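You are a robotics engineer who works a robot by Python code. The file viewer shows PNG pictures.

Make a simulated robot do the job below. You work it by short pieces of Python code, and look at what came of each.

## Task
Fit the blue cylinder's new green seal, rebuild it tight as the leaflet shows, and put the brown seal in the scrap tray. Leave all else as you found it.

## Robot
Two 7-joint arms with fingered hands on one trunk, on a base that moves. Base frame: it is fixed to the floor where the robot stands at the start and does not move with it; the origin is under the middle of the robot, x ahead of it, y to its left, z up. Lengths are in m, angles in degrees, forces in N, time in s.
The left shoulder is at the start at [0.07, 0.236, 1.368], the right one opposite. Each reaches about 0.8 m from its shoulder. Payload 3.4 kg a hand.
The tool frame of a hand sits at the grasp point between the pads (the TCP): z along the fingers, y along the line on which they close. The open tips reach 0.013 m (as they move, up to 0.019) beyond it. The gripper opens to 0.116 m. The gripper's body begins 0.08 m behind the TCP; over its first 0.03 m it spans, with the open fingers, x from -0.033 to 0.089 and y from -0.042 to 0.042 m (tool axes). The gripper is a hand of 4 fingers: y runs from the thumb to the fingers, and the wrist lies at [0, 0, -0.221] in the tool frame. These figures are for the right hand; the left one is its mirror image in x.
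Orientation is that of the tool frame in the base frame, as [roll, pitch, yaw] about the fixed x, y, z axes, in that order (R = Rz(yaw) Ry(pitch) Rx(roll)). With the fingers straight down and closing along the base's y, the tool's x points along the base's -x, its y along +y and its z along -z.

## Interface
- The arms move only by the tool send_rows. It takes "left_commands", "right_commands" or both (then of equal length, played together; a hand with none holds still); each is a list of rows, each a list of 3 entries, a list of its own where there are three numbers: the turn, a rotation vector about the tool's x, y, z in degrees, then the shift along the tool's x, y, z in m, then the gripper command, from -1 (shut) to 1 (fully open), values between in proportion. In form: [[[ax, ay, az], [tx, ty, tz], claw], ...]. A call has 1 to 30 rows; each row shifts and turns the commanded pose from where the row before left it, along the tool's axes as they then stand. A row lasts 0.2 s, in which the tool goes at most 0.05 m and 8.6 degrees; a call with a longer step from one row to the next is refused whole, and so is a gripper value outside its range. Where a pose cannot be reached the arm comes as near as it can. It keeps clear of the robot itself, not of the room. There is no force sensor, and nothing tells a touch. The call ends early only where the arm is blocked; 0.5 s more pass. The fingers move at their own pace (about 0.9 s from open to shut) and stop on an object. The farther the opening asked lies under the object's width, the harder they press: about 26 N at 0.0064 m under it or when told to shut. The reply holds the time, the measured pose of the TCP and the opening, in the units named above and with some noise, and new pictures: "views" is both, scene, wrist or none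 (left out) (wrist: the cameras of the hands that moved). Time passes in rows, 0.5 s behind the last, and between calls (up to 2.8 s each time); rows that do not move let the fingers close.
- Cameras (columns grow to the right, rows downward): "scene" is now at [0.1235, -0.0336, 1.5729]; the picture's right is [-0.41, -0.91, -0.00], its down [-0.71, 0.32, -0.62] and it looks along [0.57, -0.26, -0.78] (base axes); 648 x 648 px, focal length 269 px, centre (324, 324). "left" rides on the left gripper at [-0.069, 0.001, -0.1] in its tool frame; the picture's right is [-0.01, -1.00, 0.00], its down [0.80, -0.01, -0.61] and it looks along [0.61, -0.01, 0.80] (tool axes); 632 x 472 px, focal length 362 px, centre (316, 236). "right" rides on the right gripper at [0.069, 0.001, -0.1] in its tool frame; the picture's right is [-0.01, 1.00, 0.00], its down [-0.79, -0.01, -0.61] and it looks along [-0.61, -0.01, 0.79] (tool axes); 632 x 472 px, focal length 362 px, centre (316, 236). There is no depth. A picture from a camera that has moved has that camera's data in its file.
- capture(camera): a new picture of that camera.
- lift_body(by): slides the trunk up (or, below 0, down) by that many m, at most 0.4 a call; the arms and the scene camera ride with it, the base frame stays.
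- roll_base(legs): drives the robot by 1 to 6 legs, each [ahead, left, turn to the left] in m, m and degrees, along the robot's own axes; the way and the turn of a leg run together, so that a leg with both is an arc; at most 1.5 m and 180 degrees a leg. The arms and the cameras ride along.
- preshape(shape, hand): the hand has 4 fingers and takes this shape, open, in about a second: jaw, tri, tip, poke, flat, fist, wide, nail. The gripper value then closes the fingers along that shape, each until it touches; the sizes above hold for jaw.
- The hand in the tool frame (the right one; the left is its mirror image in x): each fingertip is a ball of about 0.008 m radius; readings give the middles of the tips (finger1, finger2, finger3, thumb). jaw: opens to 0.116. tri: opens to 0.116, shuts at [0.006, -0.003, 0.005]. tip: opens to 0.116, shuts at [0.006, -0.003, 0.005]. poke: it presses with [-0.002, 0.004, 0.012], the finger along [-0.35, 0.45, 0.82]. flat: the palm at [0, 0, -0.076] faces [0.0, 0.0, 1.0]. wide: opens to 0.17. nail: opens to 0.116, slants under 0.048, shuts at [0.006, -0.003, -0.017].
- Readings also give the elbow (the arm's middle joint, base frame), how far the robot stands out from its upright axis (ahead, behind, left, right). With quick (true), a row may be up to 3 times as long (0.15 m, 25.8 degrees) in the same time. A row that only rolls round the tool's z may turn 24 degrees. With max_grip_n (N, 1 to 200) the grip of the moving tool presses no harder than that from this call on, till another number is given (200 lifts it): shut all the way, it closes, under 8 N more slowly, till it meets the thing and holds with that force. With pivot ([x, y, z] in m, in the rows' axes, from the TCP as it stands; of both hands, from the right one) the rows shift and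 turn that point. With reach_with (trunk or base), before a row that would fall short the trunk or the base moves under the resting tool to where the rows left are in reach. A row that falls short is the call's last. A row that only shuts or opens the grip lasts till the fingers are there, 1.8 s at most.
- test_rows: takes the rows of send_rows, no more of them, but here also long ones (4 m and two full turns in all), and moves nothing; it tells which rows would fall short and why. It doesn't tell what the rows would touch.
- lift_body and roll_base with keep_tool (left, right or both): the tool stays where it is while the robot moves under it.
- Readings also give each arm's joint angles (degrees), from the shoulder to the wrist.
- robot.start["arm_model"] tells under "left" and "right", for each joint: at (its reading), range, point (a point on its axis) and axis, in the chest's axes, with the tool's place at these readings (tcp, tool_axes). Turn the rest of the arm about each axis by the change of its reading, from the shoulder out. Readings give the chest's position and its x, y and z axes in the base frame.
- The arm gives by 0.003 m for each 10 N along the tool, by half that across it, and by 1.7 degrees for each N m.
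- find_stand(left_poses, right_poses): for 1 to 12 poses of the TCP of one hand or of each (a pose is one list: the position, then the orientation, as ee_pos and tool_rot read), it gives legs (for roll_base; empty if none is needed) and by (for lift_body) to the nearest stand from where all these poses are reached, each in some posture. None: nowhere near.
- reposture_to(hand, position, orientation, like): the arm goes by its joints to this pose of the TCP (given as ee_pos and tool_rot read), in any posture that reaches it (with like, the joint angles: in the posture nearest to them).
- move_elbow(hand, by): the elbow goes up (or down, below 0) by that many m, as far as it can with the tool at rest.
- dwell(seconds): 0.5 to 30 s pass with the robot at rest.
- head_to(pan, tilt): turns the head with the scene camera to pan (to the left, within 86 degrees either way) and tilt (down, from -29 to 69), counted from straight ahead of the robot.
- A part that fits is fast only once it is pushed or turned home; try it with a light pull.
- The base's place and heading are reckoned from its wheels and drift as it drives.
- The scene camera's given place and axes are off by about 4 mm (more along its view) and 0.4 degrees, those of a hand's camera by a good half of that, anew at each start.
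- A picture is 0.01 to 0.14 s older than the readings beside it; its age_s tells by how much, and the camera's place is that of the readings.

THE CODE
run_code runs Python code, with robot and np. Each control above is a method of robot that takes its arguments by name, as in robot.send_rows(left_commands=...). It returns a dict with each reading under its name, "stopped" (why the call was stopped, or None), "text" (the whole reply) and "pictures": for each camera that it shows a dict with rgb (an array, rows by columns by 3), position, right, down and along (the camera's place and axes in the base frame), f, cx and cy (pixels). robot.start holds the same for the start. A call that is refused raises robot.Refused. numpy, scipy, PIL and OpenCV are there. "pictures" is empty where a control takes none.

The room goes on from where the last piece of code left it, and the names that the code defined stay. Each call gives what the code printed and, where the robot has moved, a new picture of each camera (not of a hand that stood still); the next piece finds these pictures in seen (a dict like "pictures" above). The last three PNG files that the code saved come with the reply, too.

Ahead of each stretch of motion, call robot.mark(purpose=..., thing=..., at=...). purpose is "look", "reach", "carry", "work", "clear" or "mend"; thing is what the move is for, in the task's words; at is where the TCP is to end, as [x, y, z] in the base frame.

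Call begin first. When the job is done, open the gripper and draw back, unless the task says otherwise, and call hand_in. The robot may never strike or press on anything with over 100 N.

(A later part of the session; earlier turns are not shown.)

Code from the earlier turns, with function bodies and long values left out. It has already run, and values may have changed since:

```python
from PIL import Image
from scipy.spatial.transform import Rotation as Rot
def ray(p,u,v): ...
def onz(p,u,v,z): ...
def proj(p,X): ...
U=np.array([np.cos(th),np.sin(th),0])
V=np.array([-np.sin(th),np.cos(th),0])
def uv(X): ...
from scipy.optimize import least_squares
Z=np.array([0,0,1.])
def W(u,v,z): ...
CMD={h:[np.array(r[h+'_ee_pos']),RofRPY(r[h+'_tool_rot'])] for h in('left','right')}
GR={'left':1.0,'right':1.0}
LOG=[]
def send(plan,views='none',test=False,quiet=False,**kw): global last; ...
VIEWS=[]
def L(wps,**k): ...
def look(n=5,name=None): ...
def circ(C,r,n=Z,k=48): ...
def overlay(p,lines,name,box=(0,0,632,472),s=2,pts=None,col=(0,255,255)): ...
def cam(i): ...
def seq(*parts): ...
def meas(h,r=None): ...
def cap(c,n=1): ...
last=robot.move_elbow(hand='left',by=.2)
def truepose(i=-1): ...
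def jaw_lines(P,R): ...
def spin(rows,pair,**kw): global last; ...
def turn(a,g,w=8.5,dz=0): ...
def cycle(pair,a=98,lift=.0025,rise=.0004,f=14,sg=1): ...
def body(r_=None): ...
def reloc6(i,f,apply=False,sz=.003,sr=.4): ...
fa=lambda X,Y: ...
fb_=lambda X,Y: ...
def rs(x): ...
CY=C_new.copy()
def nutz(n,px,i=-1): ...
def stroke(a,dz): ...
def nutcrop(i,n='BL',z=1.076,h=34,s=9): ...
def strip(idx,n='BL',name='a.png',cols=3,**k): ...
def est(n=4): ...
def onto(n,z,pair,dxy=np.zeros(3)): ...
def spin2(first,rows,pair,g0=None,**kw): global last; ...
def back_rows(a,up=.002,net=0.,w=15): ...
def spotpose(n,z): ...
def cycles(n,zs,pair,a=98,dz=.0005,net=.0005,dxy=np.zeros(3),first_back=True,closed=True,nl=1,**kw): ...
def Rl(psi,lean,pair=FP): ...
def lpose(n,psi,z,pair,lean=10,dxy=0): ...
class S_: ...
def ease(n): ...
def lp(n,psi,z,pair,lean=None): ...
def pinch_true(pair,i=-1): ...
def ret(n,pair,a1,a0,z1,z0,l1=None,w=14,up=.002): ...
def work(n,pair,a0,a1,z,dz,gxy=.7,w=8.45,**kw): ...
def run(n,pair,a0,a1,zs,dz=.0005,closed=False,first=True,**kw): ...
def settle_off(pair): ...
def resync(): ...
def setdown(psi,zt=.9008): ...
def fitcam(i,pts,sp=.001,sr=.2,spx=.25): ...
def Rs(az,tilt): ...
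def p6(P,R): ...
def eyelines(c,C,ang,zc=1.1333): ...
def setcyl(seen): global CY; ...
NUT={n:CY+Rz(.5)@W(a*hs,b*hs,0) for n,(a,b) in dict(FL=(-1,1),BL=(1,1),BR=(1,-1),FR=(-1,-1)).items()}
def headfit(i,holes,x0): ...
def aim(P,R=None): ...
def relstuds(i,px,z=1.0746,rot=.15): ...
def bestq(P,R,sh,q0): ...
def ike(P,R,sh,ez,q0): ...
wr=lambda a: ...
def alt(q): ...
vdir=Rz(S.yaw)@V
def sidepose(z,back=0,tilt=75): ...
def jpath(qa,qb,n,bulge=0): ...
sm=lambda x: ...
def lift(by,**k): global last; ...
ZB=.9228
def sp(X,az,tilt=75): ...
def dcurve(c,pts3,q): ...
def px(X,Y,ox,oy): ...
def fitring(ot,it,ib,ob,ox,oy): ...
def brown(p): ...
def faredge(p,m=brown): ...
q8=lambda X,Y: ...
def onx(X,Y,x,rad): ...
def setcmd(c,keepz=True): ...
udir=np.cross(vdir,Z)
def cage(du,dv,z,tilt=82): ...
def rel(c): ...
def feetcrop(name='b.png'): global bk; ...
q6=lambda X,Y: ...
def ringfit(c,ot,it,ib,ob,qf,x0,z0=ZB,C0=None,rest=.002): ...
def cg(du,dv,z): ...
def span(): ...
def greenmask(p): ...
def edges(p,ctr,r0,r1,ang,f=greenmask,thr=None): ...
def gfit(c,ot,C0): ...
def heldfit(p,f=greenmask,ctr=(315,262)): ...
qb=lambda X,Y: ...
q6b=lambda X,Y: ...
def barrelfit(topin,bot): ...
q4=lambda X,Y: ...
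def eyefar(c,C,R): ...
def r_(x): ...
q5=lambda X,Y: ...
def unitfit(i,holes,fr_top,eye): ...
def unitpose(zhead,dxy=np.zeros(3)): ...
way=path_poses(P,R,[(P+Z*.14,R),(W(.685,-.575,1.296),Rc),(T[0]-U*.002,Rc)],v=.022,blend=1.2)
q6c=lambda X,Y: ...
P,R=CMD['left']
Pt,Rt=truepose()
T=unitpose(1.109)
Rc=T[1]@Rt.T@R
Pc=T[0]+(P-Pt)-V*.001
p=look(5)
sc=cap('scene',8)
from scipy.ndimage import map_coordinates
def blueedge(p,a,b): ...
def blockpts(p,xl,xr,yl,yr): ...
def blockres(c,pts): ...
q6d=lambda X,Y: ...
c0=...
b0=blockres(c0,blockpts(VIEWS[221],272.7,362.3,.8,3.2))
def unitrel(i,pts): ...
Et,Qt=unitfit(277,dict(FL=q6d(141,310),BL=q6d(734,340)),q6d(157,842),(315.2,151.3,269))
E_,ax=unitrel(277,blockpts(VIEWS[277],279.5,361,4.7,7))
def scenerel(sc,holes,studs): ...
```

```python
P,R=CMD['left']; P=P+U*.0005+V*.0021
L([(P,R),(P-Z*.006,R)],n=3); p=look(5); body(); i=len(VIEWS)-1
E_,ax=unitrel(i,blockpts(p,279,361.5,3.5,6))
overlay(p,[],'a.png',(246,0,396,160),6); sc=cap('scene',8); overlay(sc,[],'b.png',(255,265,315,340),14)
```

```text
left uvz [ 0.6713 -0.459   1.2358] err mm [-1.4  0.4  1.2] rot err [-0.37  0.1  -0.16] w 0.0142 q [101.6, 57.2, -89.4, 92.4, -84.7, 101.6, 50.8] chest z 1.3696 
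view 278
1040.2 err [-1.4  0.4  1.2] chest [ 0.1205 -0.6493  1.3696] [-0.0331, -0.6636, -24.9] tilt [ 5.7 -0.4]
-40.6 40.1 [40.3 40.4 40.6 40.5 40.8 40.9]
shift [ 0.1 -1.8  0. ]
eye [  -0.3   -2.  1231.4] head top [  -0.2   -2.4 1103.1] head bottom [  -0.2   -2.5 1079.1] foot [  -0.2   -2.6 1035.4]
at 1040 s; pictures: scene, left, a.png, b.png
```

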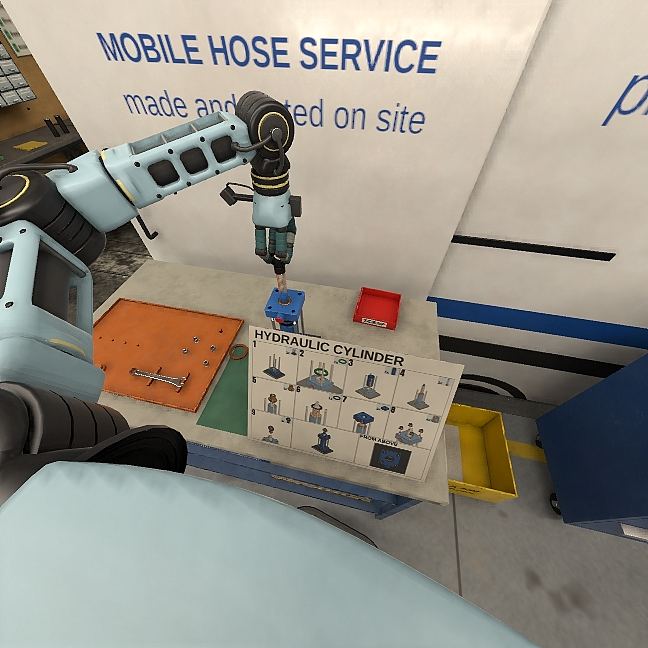

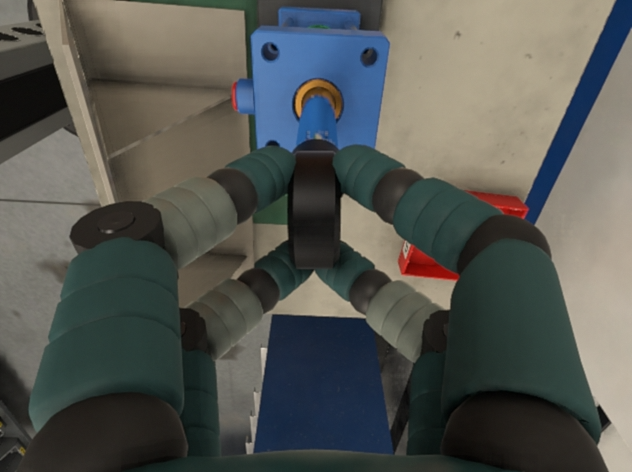

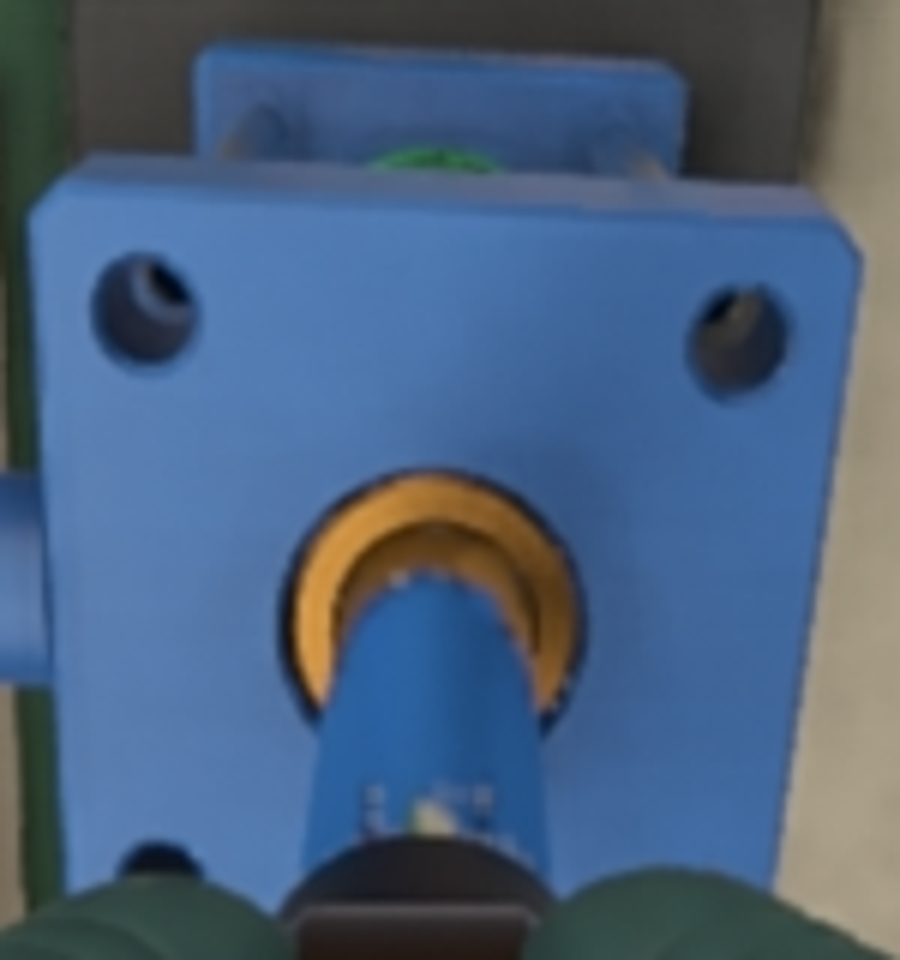

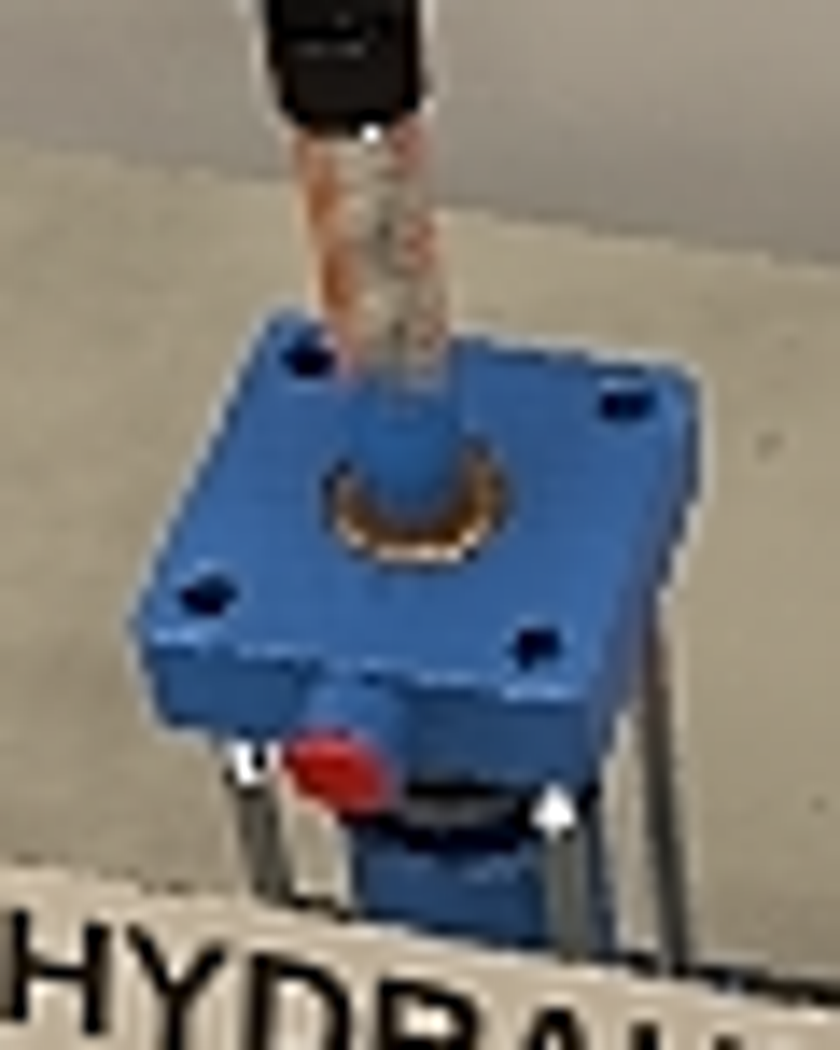

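```python
Et,Qt=unitfit(278,dict(FL=q6d(146,314),BL=q6d(739,345)),q6d(161,843),(315.3,151.2,269))
E_,ax=unitrel(278,blockpts(VIEWS[278],278.7,360.7,7,9.7))
scenerel(sc,{n:(255+X/14,265+Y/14) for n,(X,Y) in dict(FL=(207,595),BL=(309,359),BR=(625,406),FR=(537,646)).items()},dict(FL=(245+261/10,225+905/10),BR=(245+556/10,225+772/10)))
c=cam(278); overlay(VIEWS[278],[proj(c,circ(NUT[n]+Z*1.0746,.003)) for n in NUT],'a.png',(255,35,385,72),12)
```

```text
eye in tool [-2.4 -0.2  4.2] rot [-0.34 -0.24  0.69] [-0.4  0.1  0.4  0.1  0.1 -0.2  0.1  0.  -0.2 -0.1]
-40.6 40.0 [38.9 39.  38.7 38.8 38.6 38.9]
shift [0.2 0.1 0. ]
eye [  -0.3   -0.1 1231.4] head top [   0.3   -0.8 1103.1] head bottom [   0.4   -1.  1079.1] foot [   0.5   -1.2 1035.4]
scene: holes off [('FL', [0.5, -0.3]), ('BL', [0.9, 0.6]), ('BR', [0.9, 0.1]), ('FR', [0.7, -0.2])]
at 1040 s; pictures: a.png
```

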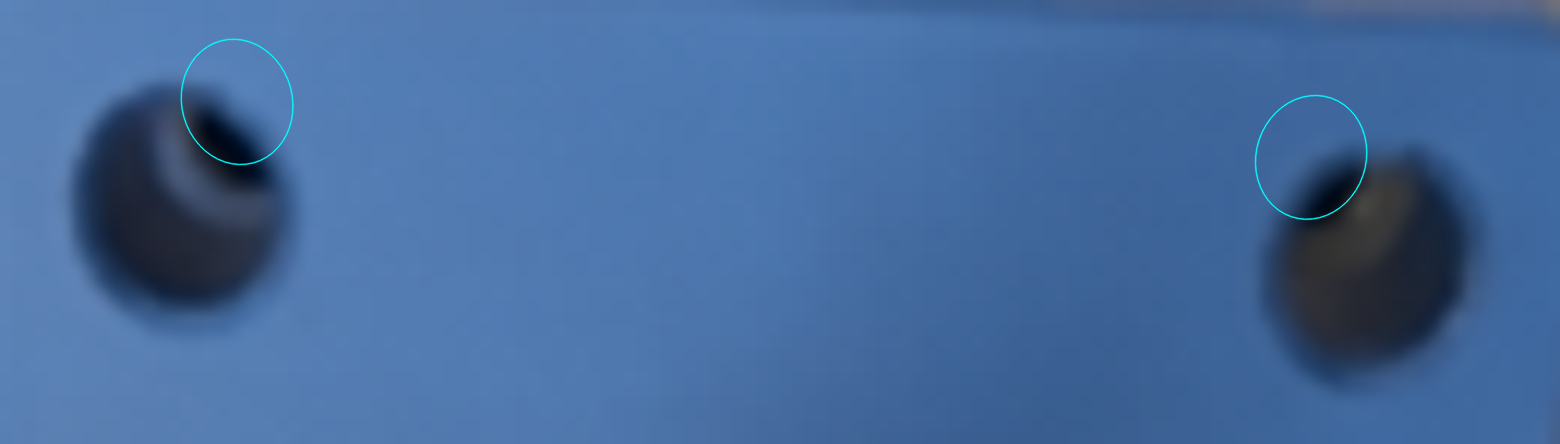

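```python
P,R=CMD['left']; P=P-U*.0006+V*.0001; i0=len(VIEWS)
robot.mark(purpose='work',thing='piston rod with gland and head cap',at=[float(x) for x in CY+Z*1.196])
for dz,n in((.010,4),(.009,3)):
    P=P-Z*dz; L([(P,R)],n=n,quiet=True); body(); look(2)
    if np.array(last['chest axes'])[2,0]<.0042 or meas('left')[0][2]-P[2]>.004: break
Image.fromarray(np.hstack([overlay(VIEWS[k],[],None,(246,0,396,160),5) for k in range(i0,len(VIEWS))])).save('a.png'); sc=cap('scene',8); overlay(sc,[],'b.png',(255,265,315,340),12)
```

```text
1041.3 err [-2.2  0.9  5.5] chest [ 0.1195 -0.6512  1.3685] [-0.0331, -0.6636, -24.9] tilt [ 3.8 -1.1]
view 279
at 1041 s; pictures: scene, left, a.png, b.png
```

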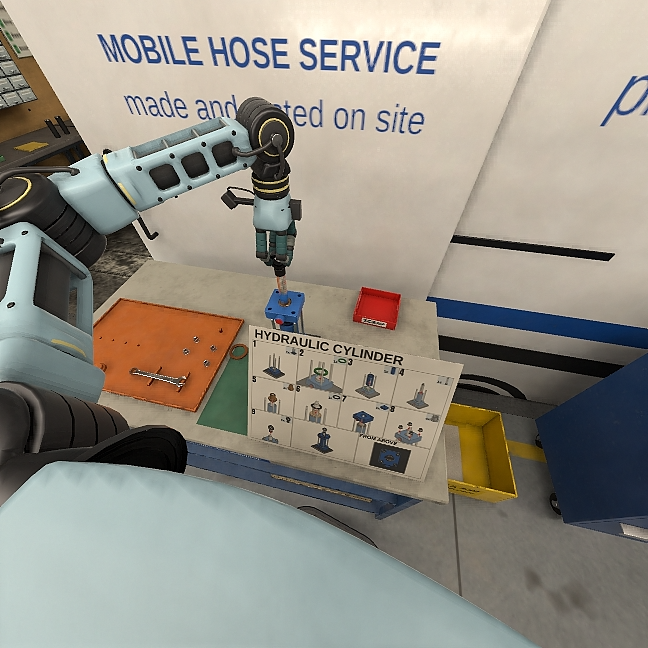

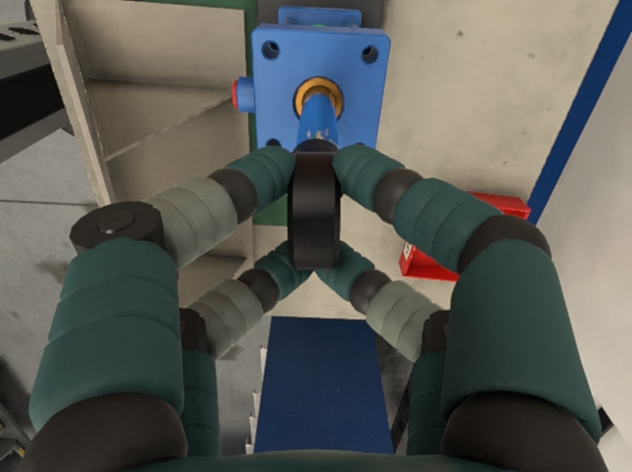

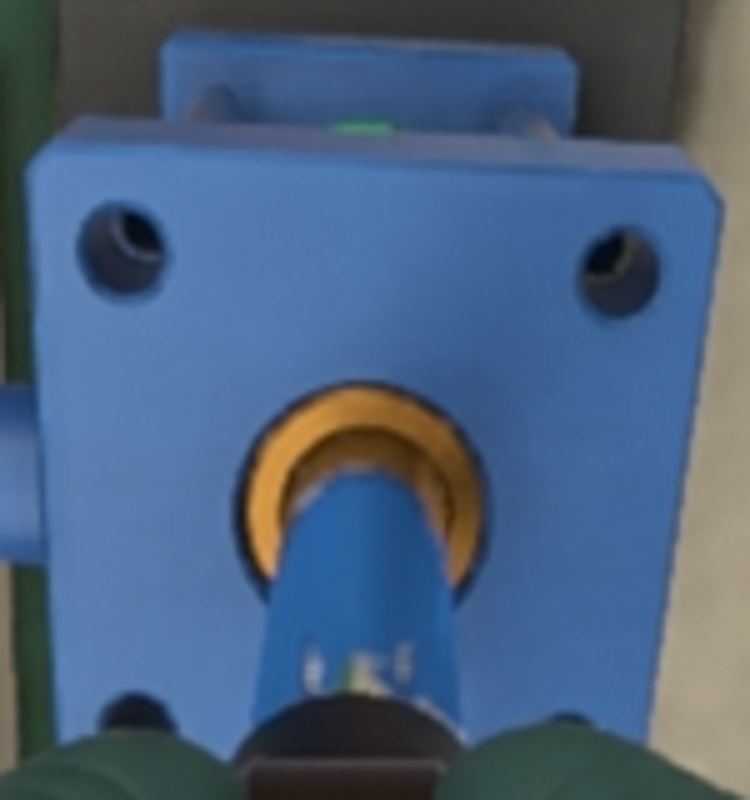

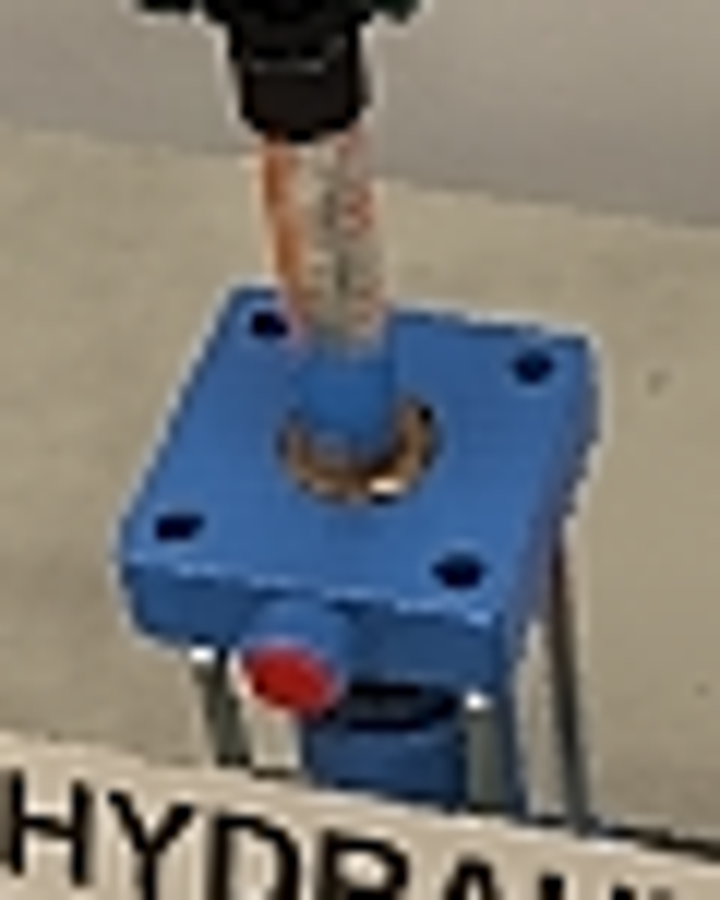

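```python
p=look(6); i=len(VIEWS)-1; q5b=lambda X,Y:np.array([246+X/5,Y/5])
Et,Qt=unitfit(i,dict(FL=q5b(125,251),BL=q5b(620,274)),q5b(137,693),(315.4,152.2,269.8))
E_,ax=unitrel(i,blockpts(p,278.5,361.5,6.6,9.2))
c=cam(i); H=E_-ax*.1283
ls=[proj(c,circ(NUT[n]+Z*1.0746,r)) for n in NUT for r in(.003,)]
Image.fromarray(np.vstack([overlay(p,[],None,(255,35,385,66),12),overlay(p,ls,None,(255,35,385,66),12)])).save('a.png')
overlay(VIEWS[246],[],'b.png',(230,30,380,185),8)
```

```text
view 280
eye in tool [-2.  -0.3  4.3] rot [ 0.32 -0.63  0.95] [-1.1  0.2  1.   0.2  0.3 -0.4  0.3  0.   0.1 -0.3]
-40.7 40.0 [39.8 40.  39.8 39.7 39.7 39.7]
shift [ 0.2 -0.9  0. ]
eye [  -1.7   -0.8 1225.1] head top [  -0.3   -0.1 1096.8] head bottom [  -0.1    0.  1072.8] foot [   0.4    0.3 1029.1]
at 1041 s; pictures: a.png, b.png
```

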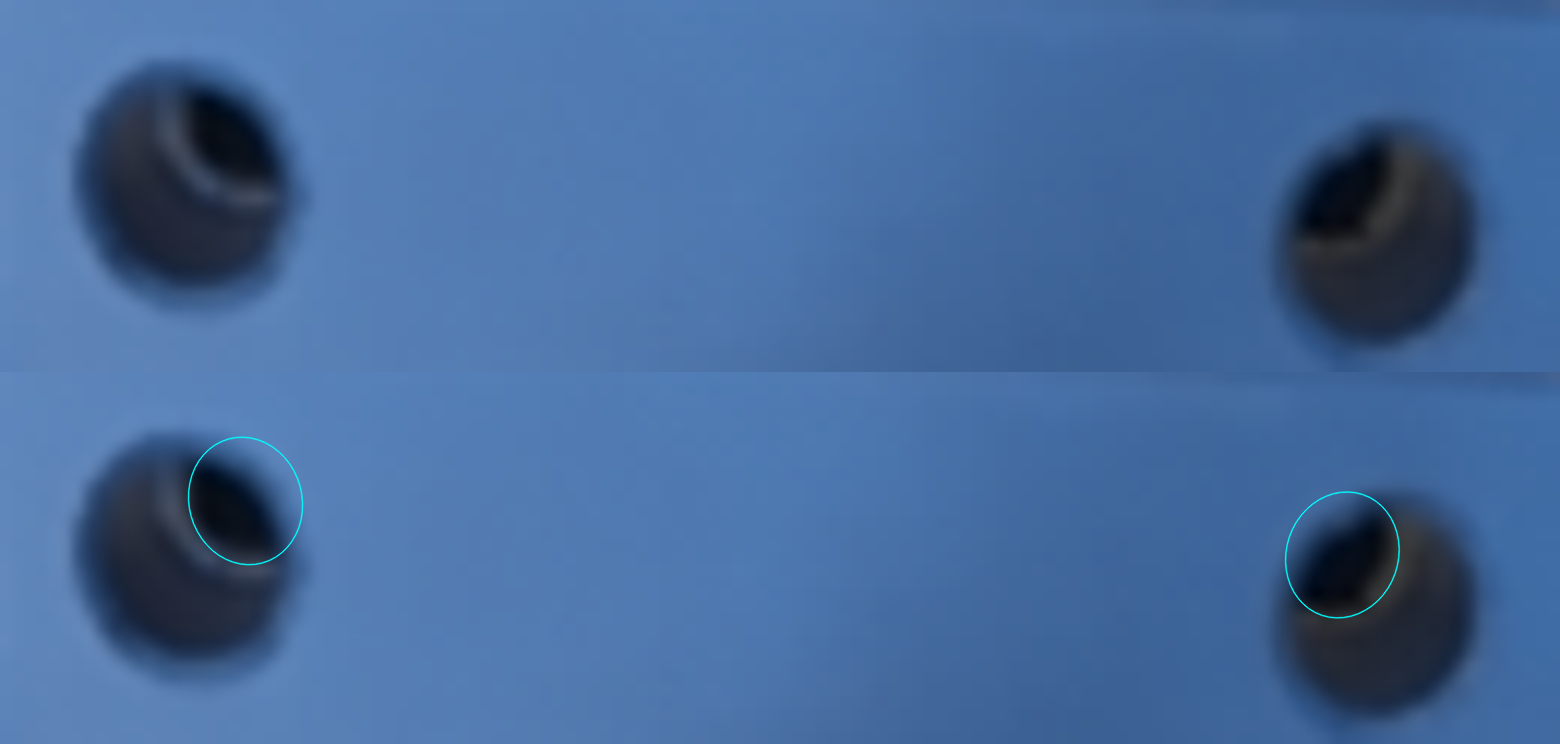

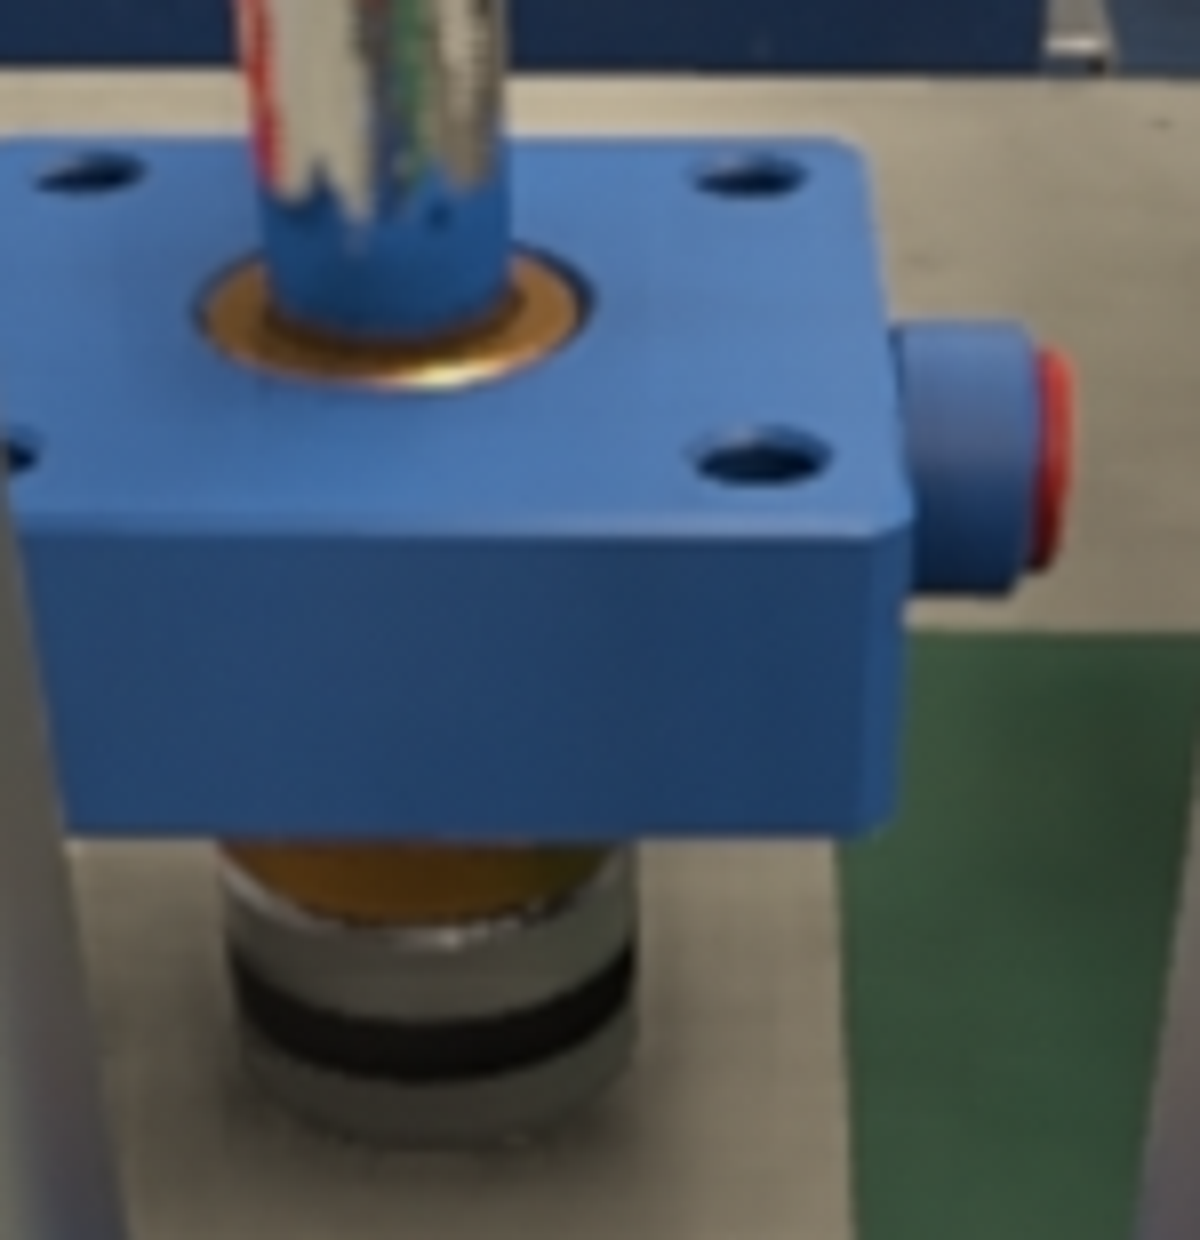

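```python
for cmd,r in LOG:
    P,R=meas('left',r) if 'left_ee_pos' in r else (None,None)
    if P is None: continue
    u=uv(P)
    if u[2]>1.13 and r['time_s']>780 and r['time_s']<915 and abs(u[1]+.456)<.02: print(r['time_s'],u.round(4),(uv(P-cmd['left'][0])*1000).round(1),np.round(np.array(r['chest axes'])[2,:2]*1000,1),r['left_grip_width'])
```

```text
872.8 [ 0.6694 -0.4563  1.1746] [-1.9 -1.9 -0.4] [ 2.7 -0.7] 0.0352
875.4 [ 0.6752 -0.4535  1.1376] [ 3.1  2.  -0.4] [ 2.8 -0.4] 0.0153
877.8 [ 0.6756 -0.455   1.1919] [ 3.4  0.4 -2.1] [ 3.8 -0.8] 0.0143
878.5 [ 0.6741 -0.4532  1.1958] [ 4.3  2.3 -2.7] [ 4.8 -0.6] 0.014
879.4 [ 0.6724 -0.4533  1.1982] [ 2.5  2.2 -4.8] [ 5.6 -0.6] 0.014
880.4 [ 0.674  -0.4535  1.2029] [ 4.1  2.  -4.6] [ 5.8 -0.6] 0.014
883.1 [ 0.6701 -0.4545  1.2432] [2.3 1.  1.7] [ 5.8 -0.6] 0.0141
884.6 [ 0.6685 -0.4552  1.2965] [0.7 0.3 0. ] [ 5.6 -0.6] 0.014
905.6 [ 0.6713 -0.4565  1.1877] [ 0.5 -1.9  0.5] [ 3.5 -0.8] 0.0342
at 1041 s; pictures: none, as the robot has not moved
```

```python
P,R=CMD['left']; P=P+U*.001+V*.0003-Z*.003; L([(P,R)],n=2,quiet=True); body(); p=look(4)
Image.fromarray(np.hstack([overlay(VIEWS[k],[],None,(246,0,396,160),5) for k in (280,281)])).save('a.png')
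```

```text
1041.9 err [-2.7 -0.1  8.2] chest [ 0.1182 -0.6526  1.3682] [-0.0332, -0.6636, -24.9] tilt [ 3.1 -1.2]
view 281
at 1042 s; pictures: scene, a.png
```

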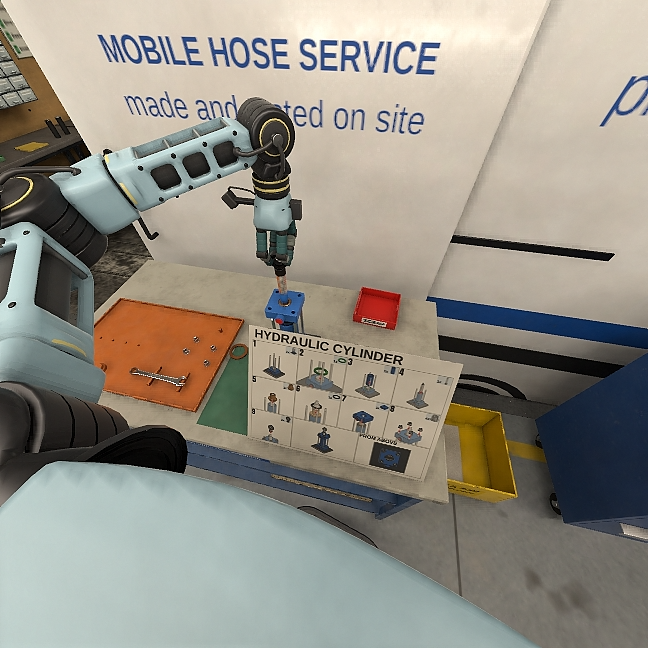

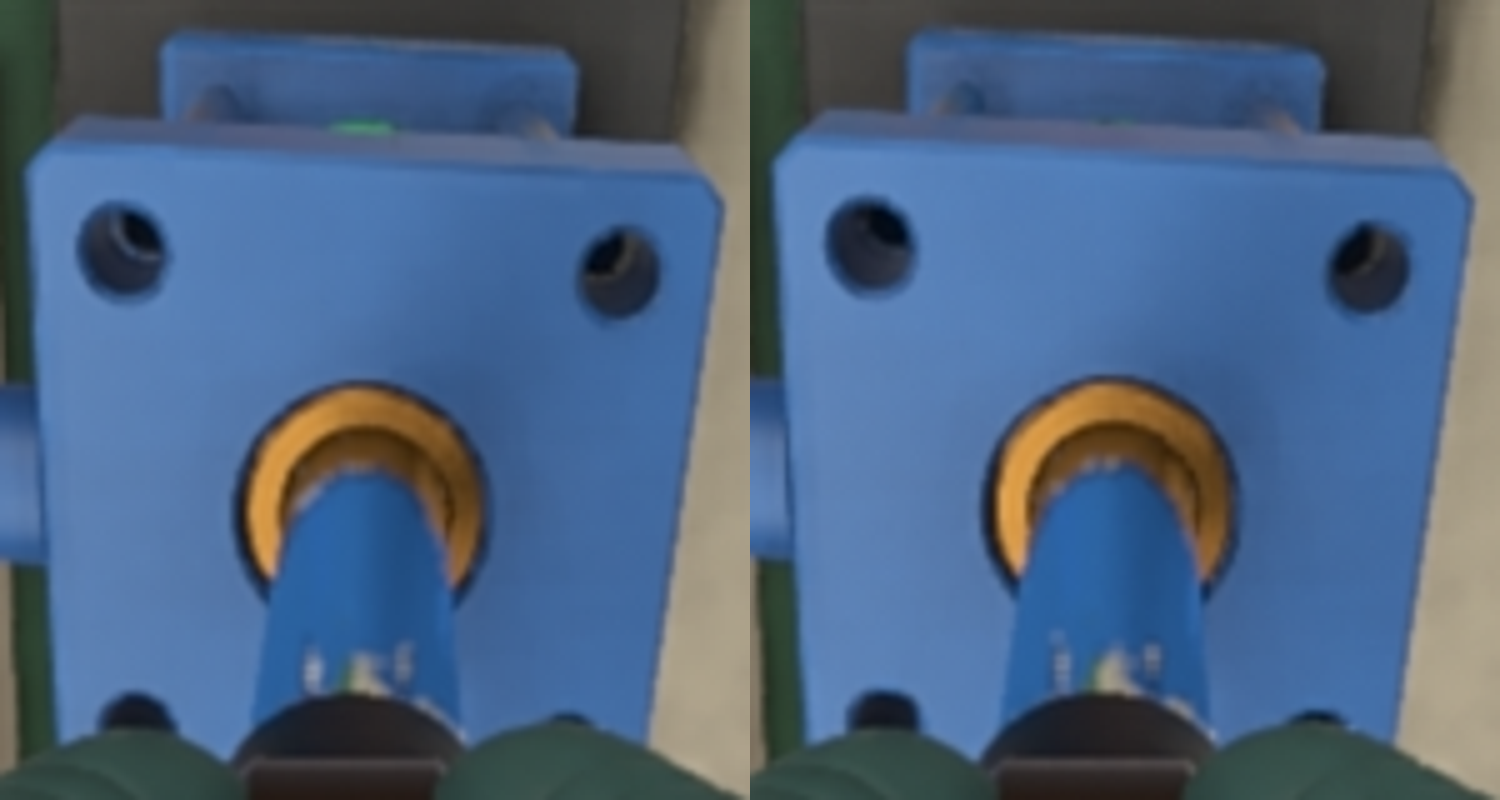

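```python
c=cam(246); Pp=W(.694,-.609,.897); dep=(Pp-c['position'])@c['along']; 
a,b=ray(c,230+222/8,30+900/8),ray(c,230+640/8,30+900/8); dh=lambda d:d[:2]/np.linalg.norm(d[:2]); ang=np.arccos(dh(a[1])@dh(b[1])); print('piston dia',2*np.linalg.norm((Pp-c['position'])[:2])*np.sin(ang/2))
i=281; Et,Qt=unitfit(i,dict(FL=q5b(872-750,247),BL=q5b(1368-750,270)),q5b(884-750,690),(315.3,152.4,270))
E_,ax=unitrel(i,blockpts(VIEWS[i],277.8,361,6.3,8.8))
sc=cap('scene',12); overlay(sc,[],'a.png',(262,295,312,335),22)
Image.fromarray(np.vstack([overlay(VIEWS[k],[],None,(255,35,385,66),12) for k in(278,280,281)])).save('b.png')
```

```text
piston dia 0.0389637196220824
eye in tool [-2.  -0.3  4.2] rot [ 0.5  -0.44  0.88] [-1.   0.2  1.   0.2  0.4 -0.4  0.2  0.   0.2 -0.3]
-41.4 39.1 [39.3 39.4 39.3 39.4 39.3 39.3]
shift [ 1.  -0.4  0. ]
eye [  -0.6   -1.2 1225. ] head top [   0.3   -0.  1096.8] head bottom [   0.5    0.2 1072.8] foot [   0.9    0.6 1029.1]
at 1042 s; pictures: a.png, b.png
```

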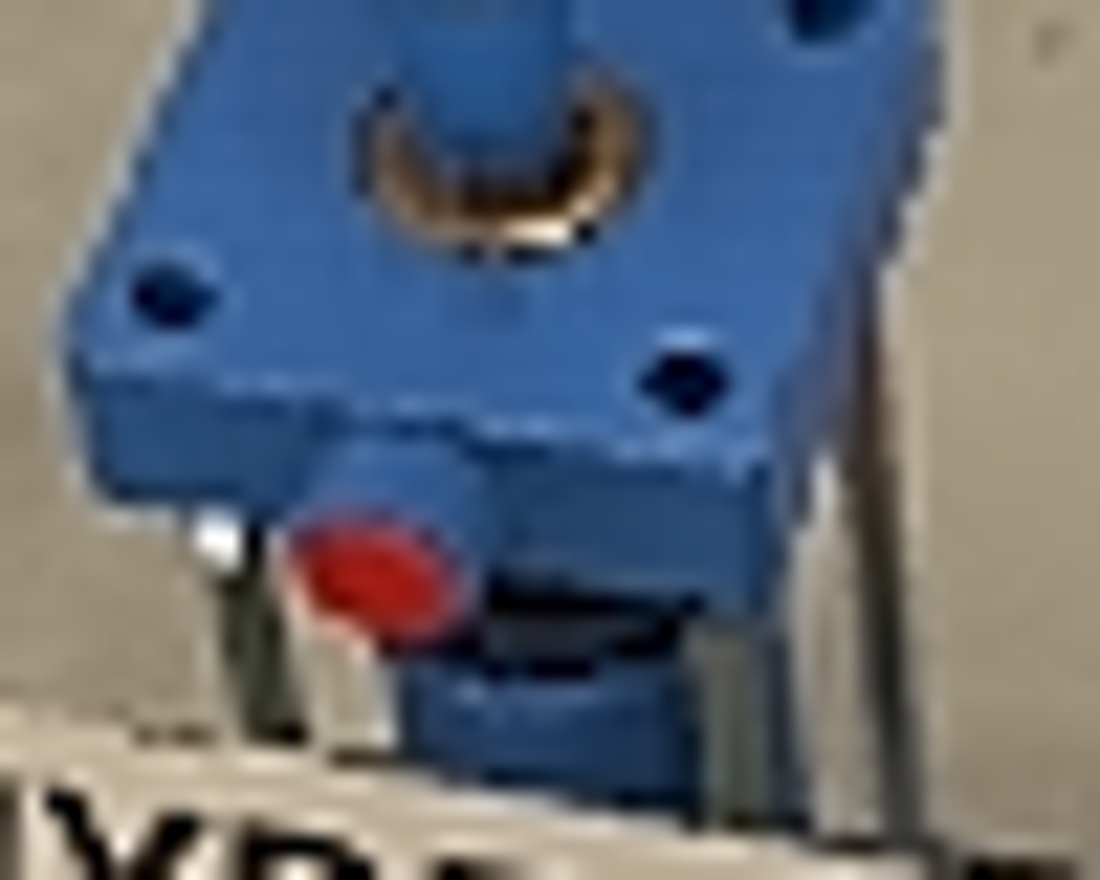

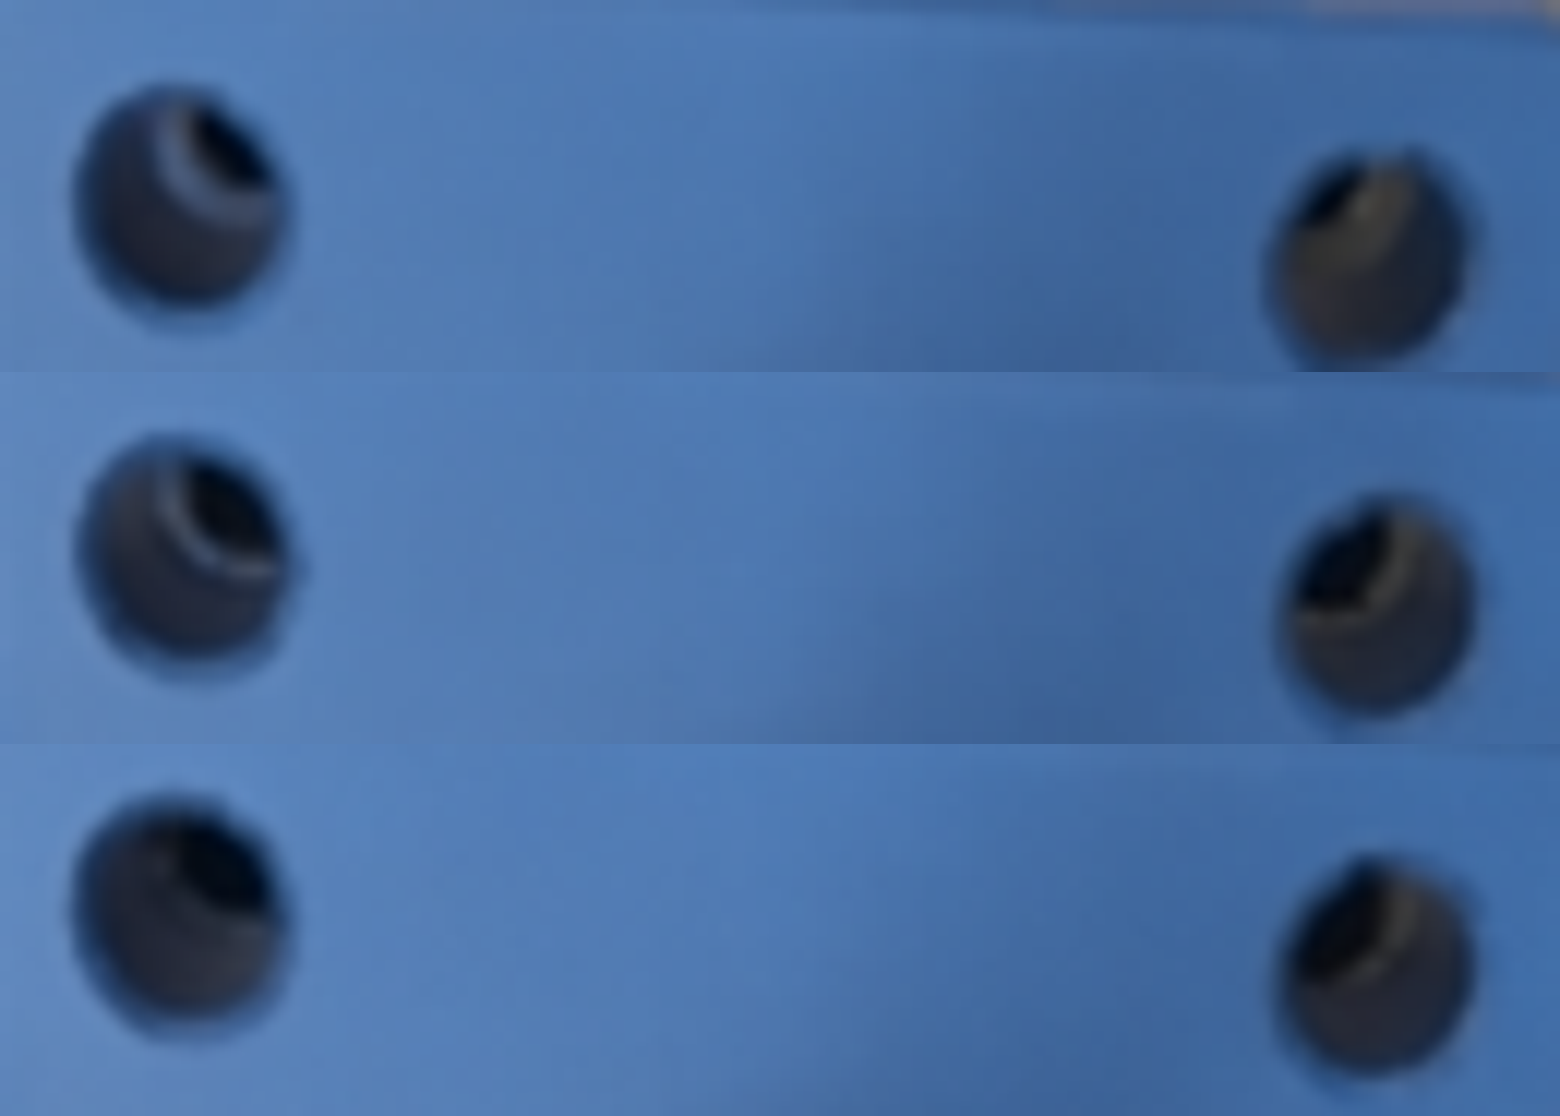

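```python
P,R=CMD['left']; P1=P+Z*.010-U*.0022-V*.0002
robot.mark(purpose='mend',thing='piston rod with gland and head cap',at=[float(x) for x in P1])
send(seq(([(P+Z*.004-U*.0005,R),(P+Z*.008-U*.0012,R),(P1,R),(P1,R)],GR['left'])),quiet=True); body(); p=look(5)
Image.fromarray(np.vstack([overlay(p,[],None,(246,0,396,160),6)])).save('a.png'); overlay(p,[],'b.png',(255,35,385,66),12)
```

```text
1043.3 err [0.9 2.  1.3] chest [ 0.1208 -0.65    1.3684] [-0.0331, -0.6636, -24.9] tilt [ 5.8 -0.6]
view 282
at 1043 s; pictures: scene, left, a.png, b.png
```

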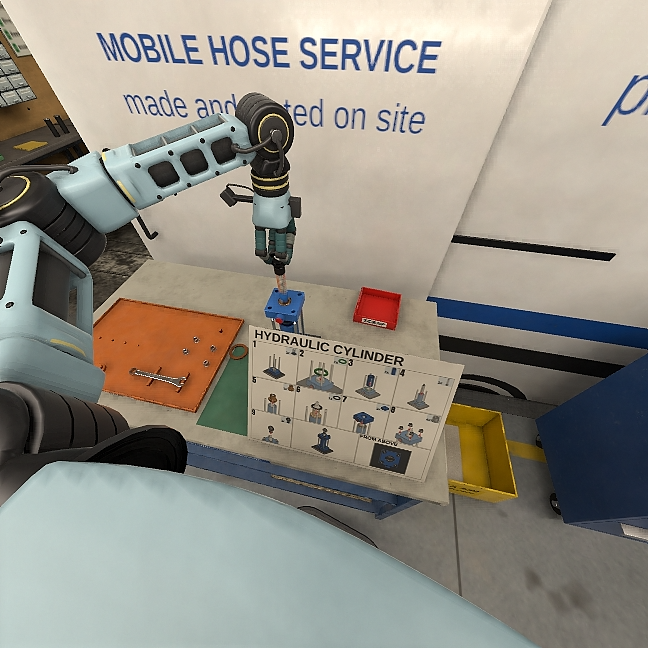

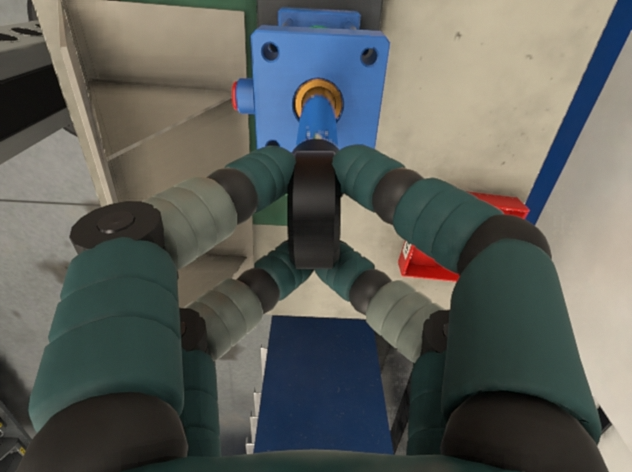

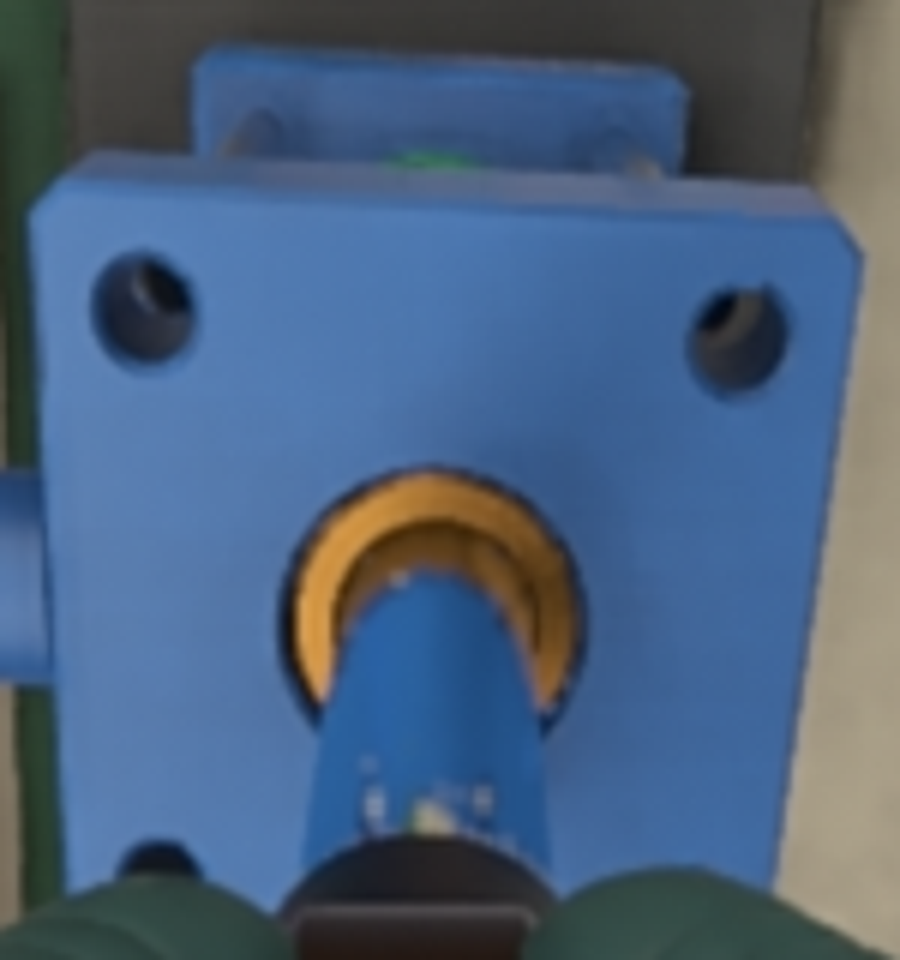

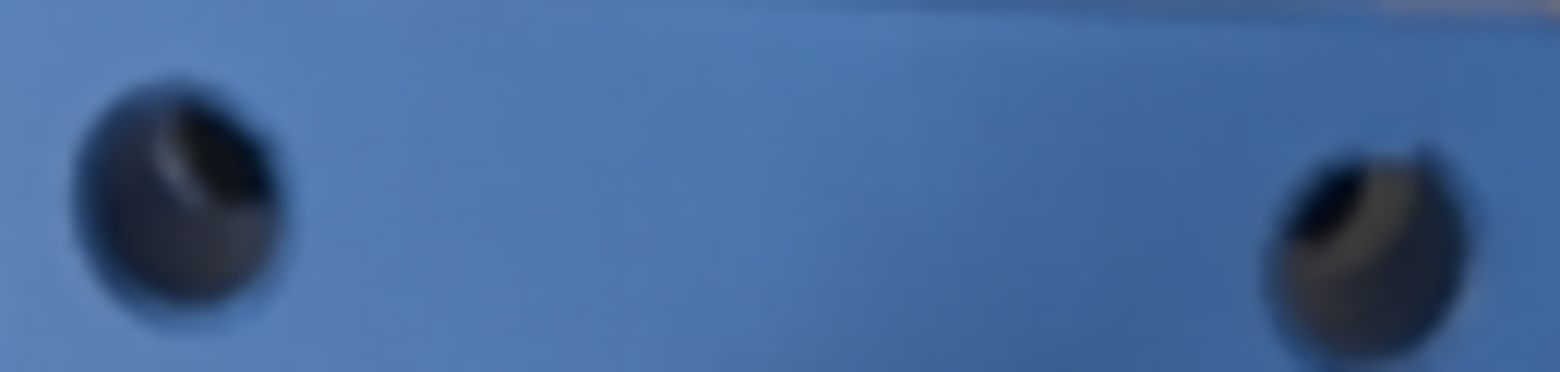

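```python
i=282; Et,Qt=unitfit(i,dict(FL=q6d(145,312),BL=q6d(739,343)),q6d(161,841),(315.3,151.2,269))
E_,ax=unitrel(i,blockpts(VIEWS[i],278.2,361,7.7,10.3))
q12=lambda X,Y:np.array([255+X/12,35+Y/12])
def viastuds(i,fl,bl,Et,Qt):
    VIEWS[i]['load']=20; c=cam(i)
    def r_(x):
        sh=udir*x[0]+vdir*x[1]
        return [dcurve(c,circ(NUT[n]+Z*1.0746-sh,x[2],k=64),q12(*q)) for n,qs in(('FL',fl),('BL',bl)) for q in qs]+[(x[2]-.0033)/.001]
    s=least_squares(r_,[0,0,.0033],x_scale=1e-3); sh=udir*s.x[0]+vdir*s.x[1]; E_=c['P']+sh+c['R']@Et; ax=c['R']@Qt@Z
    f=lambda d:(uv(E_-ax*d-CY)*1000).round(1); print(i,'r',s.x[2].round(4),s.fun.round(1),'head bottom',f(.1523),'foot',f(.196))
viastuds(282,[(178,125),(192,170),(235,203)],[(1368,180),(1350,222),(1310,243)],Et,Qt)
```

```text
eye in tool [-2.4 -0.2  4.2] rot [-0.36 -0.16  0.64] [-0.2 -0.   0.2  0.  -0.1 -0.1  0.1  0.  -0.2 -0. ]
-41.3 39.2 [39.6 39.6 39.3 39.4 39.5 39.8]
shift [ 0.9 -0.6  0. ]
eye [   0.     1.  1228.9] head top [   0.4    0.2 1100.6] head bottom [   0.5    0.  1076.6] foot [   0.6   -0.2 1032.9]
282 r 0.0029 [ 0.1  0.1 -0.7 -0.1  0.3  0.5 -0.4] head bottom [   0.2    0.3 1076.6] foot [   0.3    0.  1032.9]
at 1043 s; pictures: none, as the robot has not moved
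```

```python
P,R=CMD['left']; P=P-U*.0007-V*.0003-Z*.002; L([(P,R)],n=2,quiet=True); body(); p=look(5)
overlay(p,[],'a.png',(246,0,396,160),6); overlay(p,[],'b.png',(255,35,385,66),12)
```

```text
1044.0 err [0.6 2.  1.7] chest [ 0.1208 -0.65    1.3684] [-0.0331, -0.6636, -24.9] tilt [ 5.8 -0.5]
view 283
at 1044 s; pictures: scene, a.png, b.png
```

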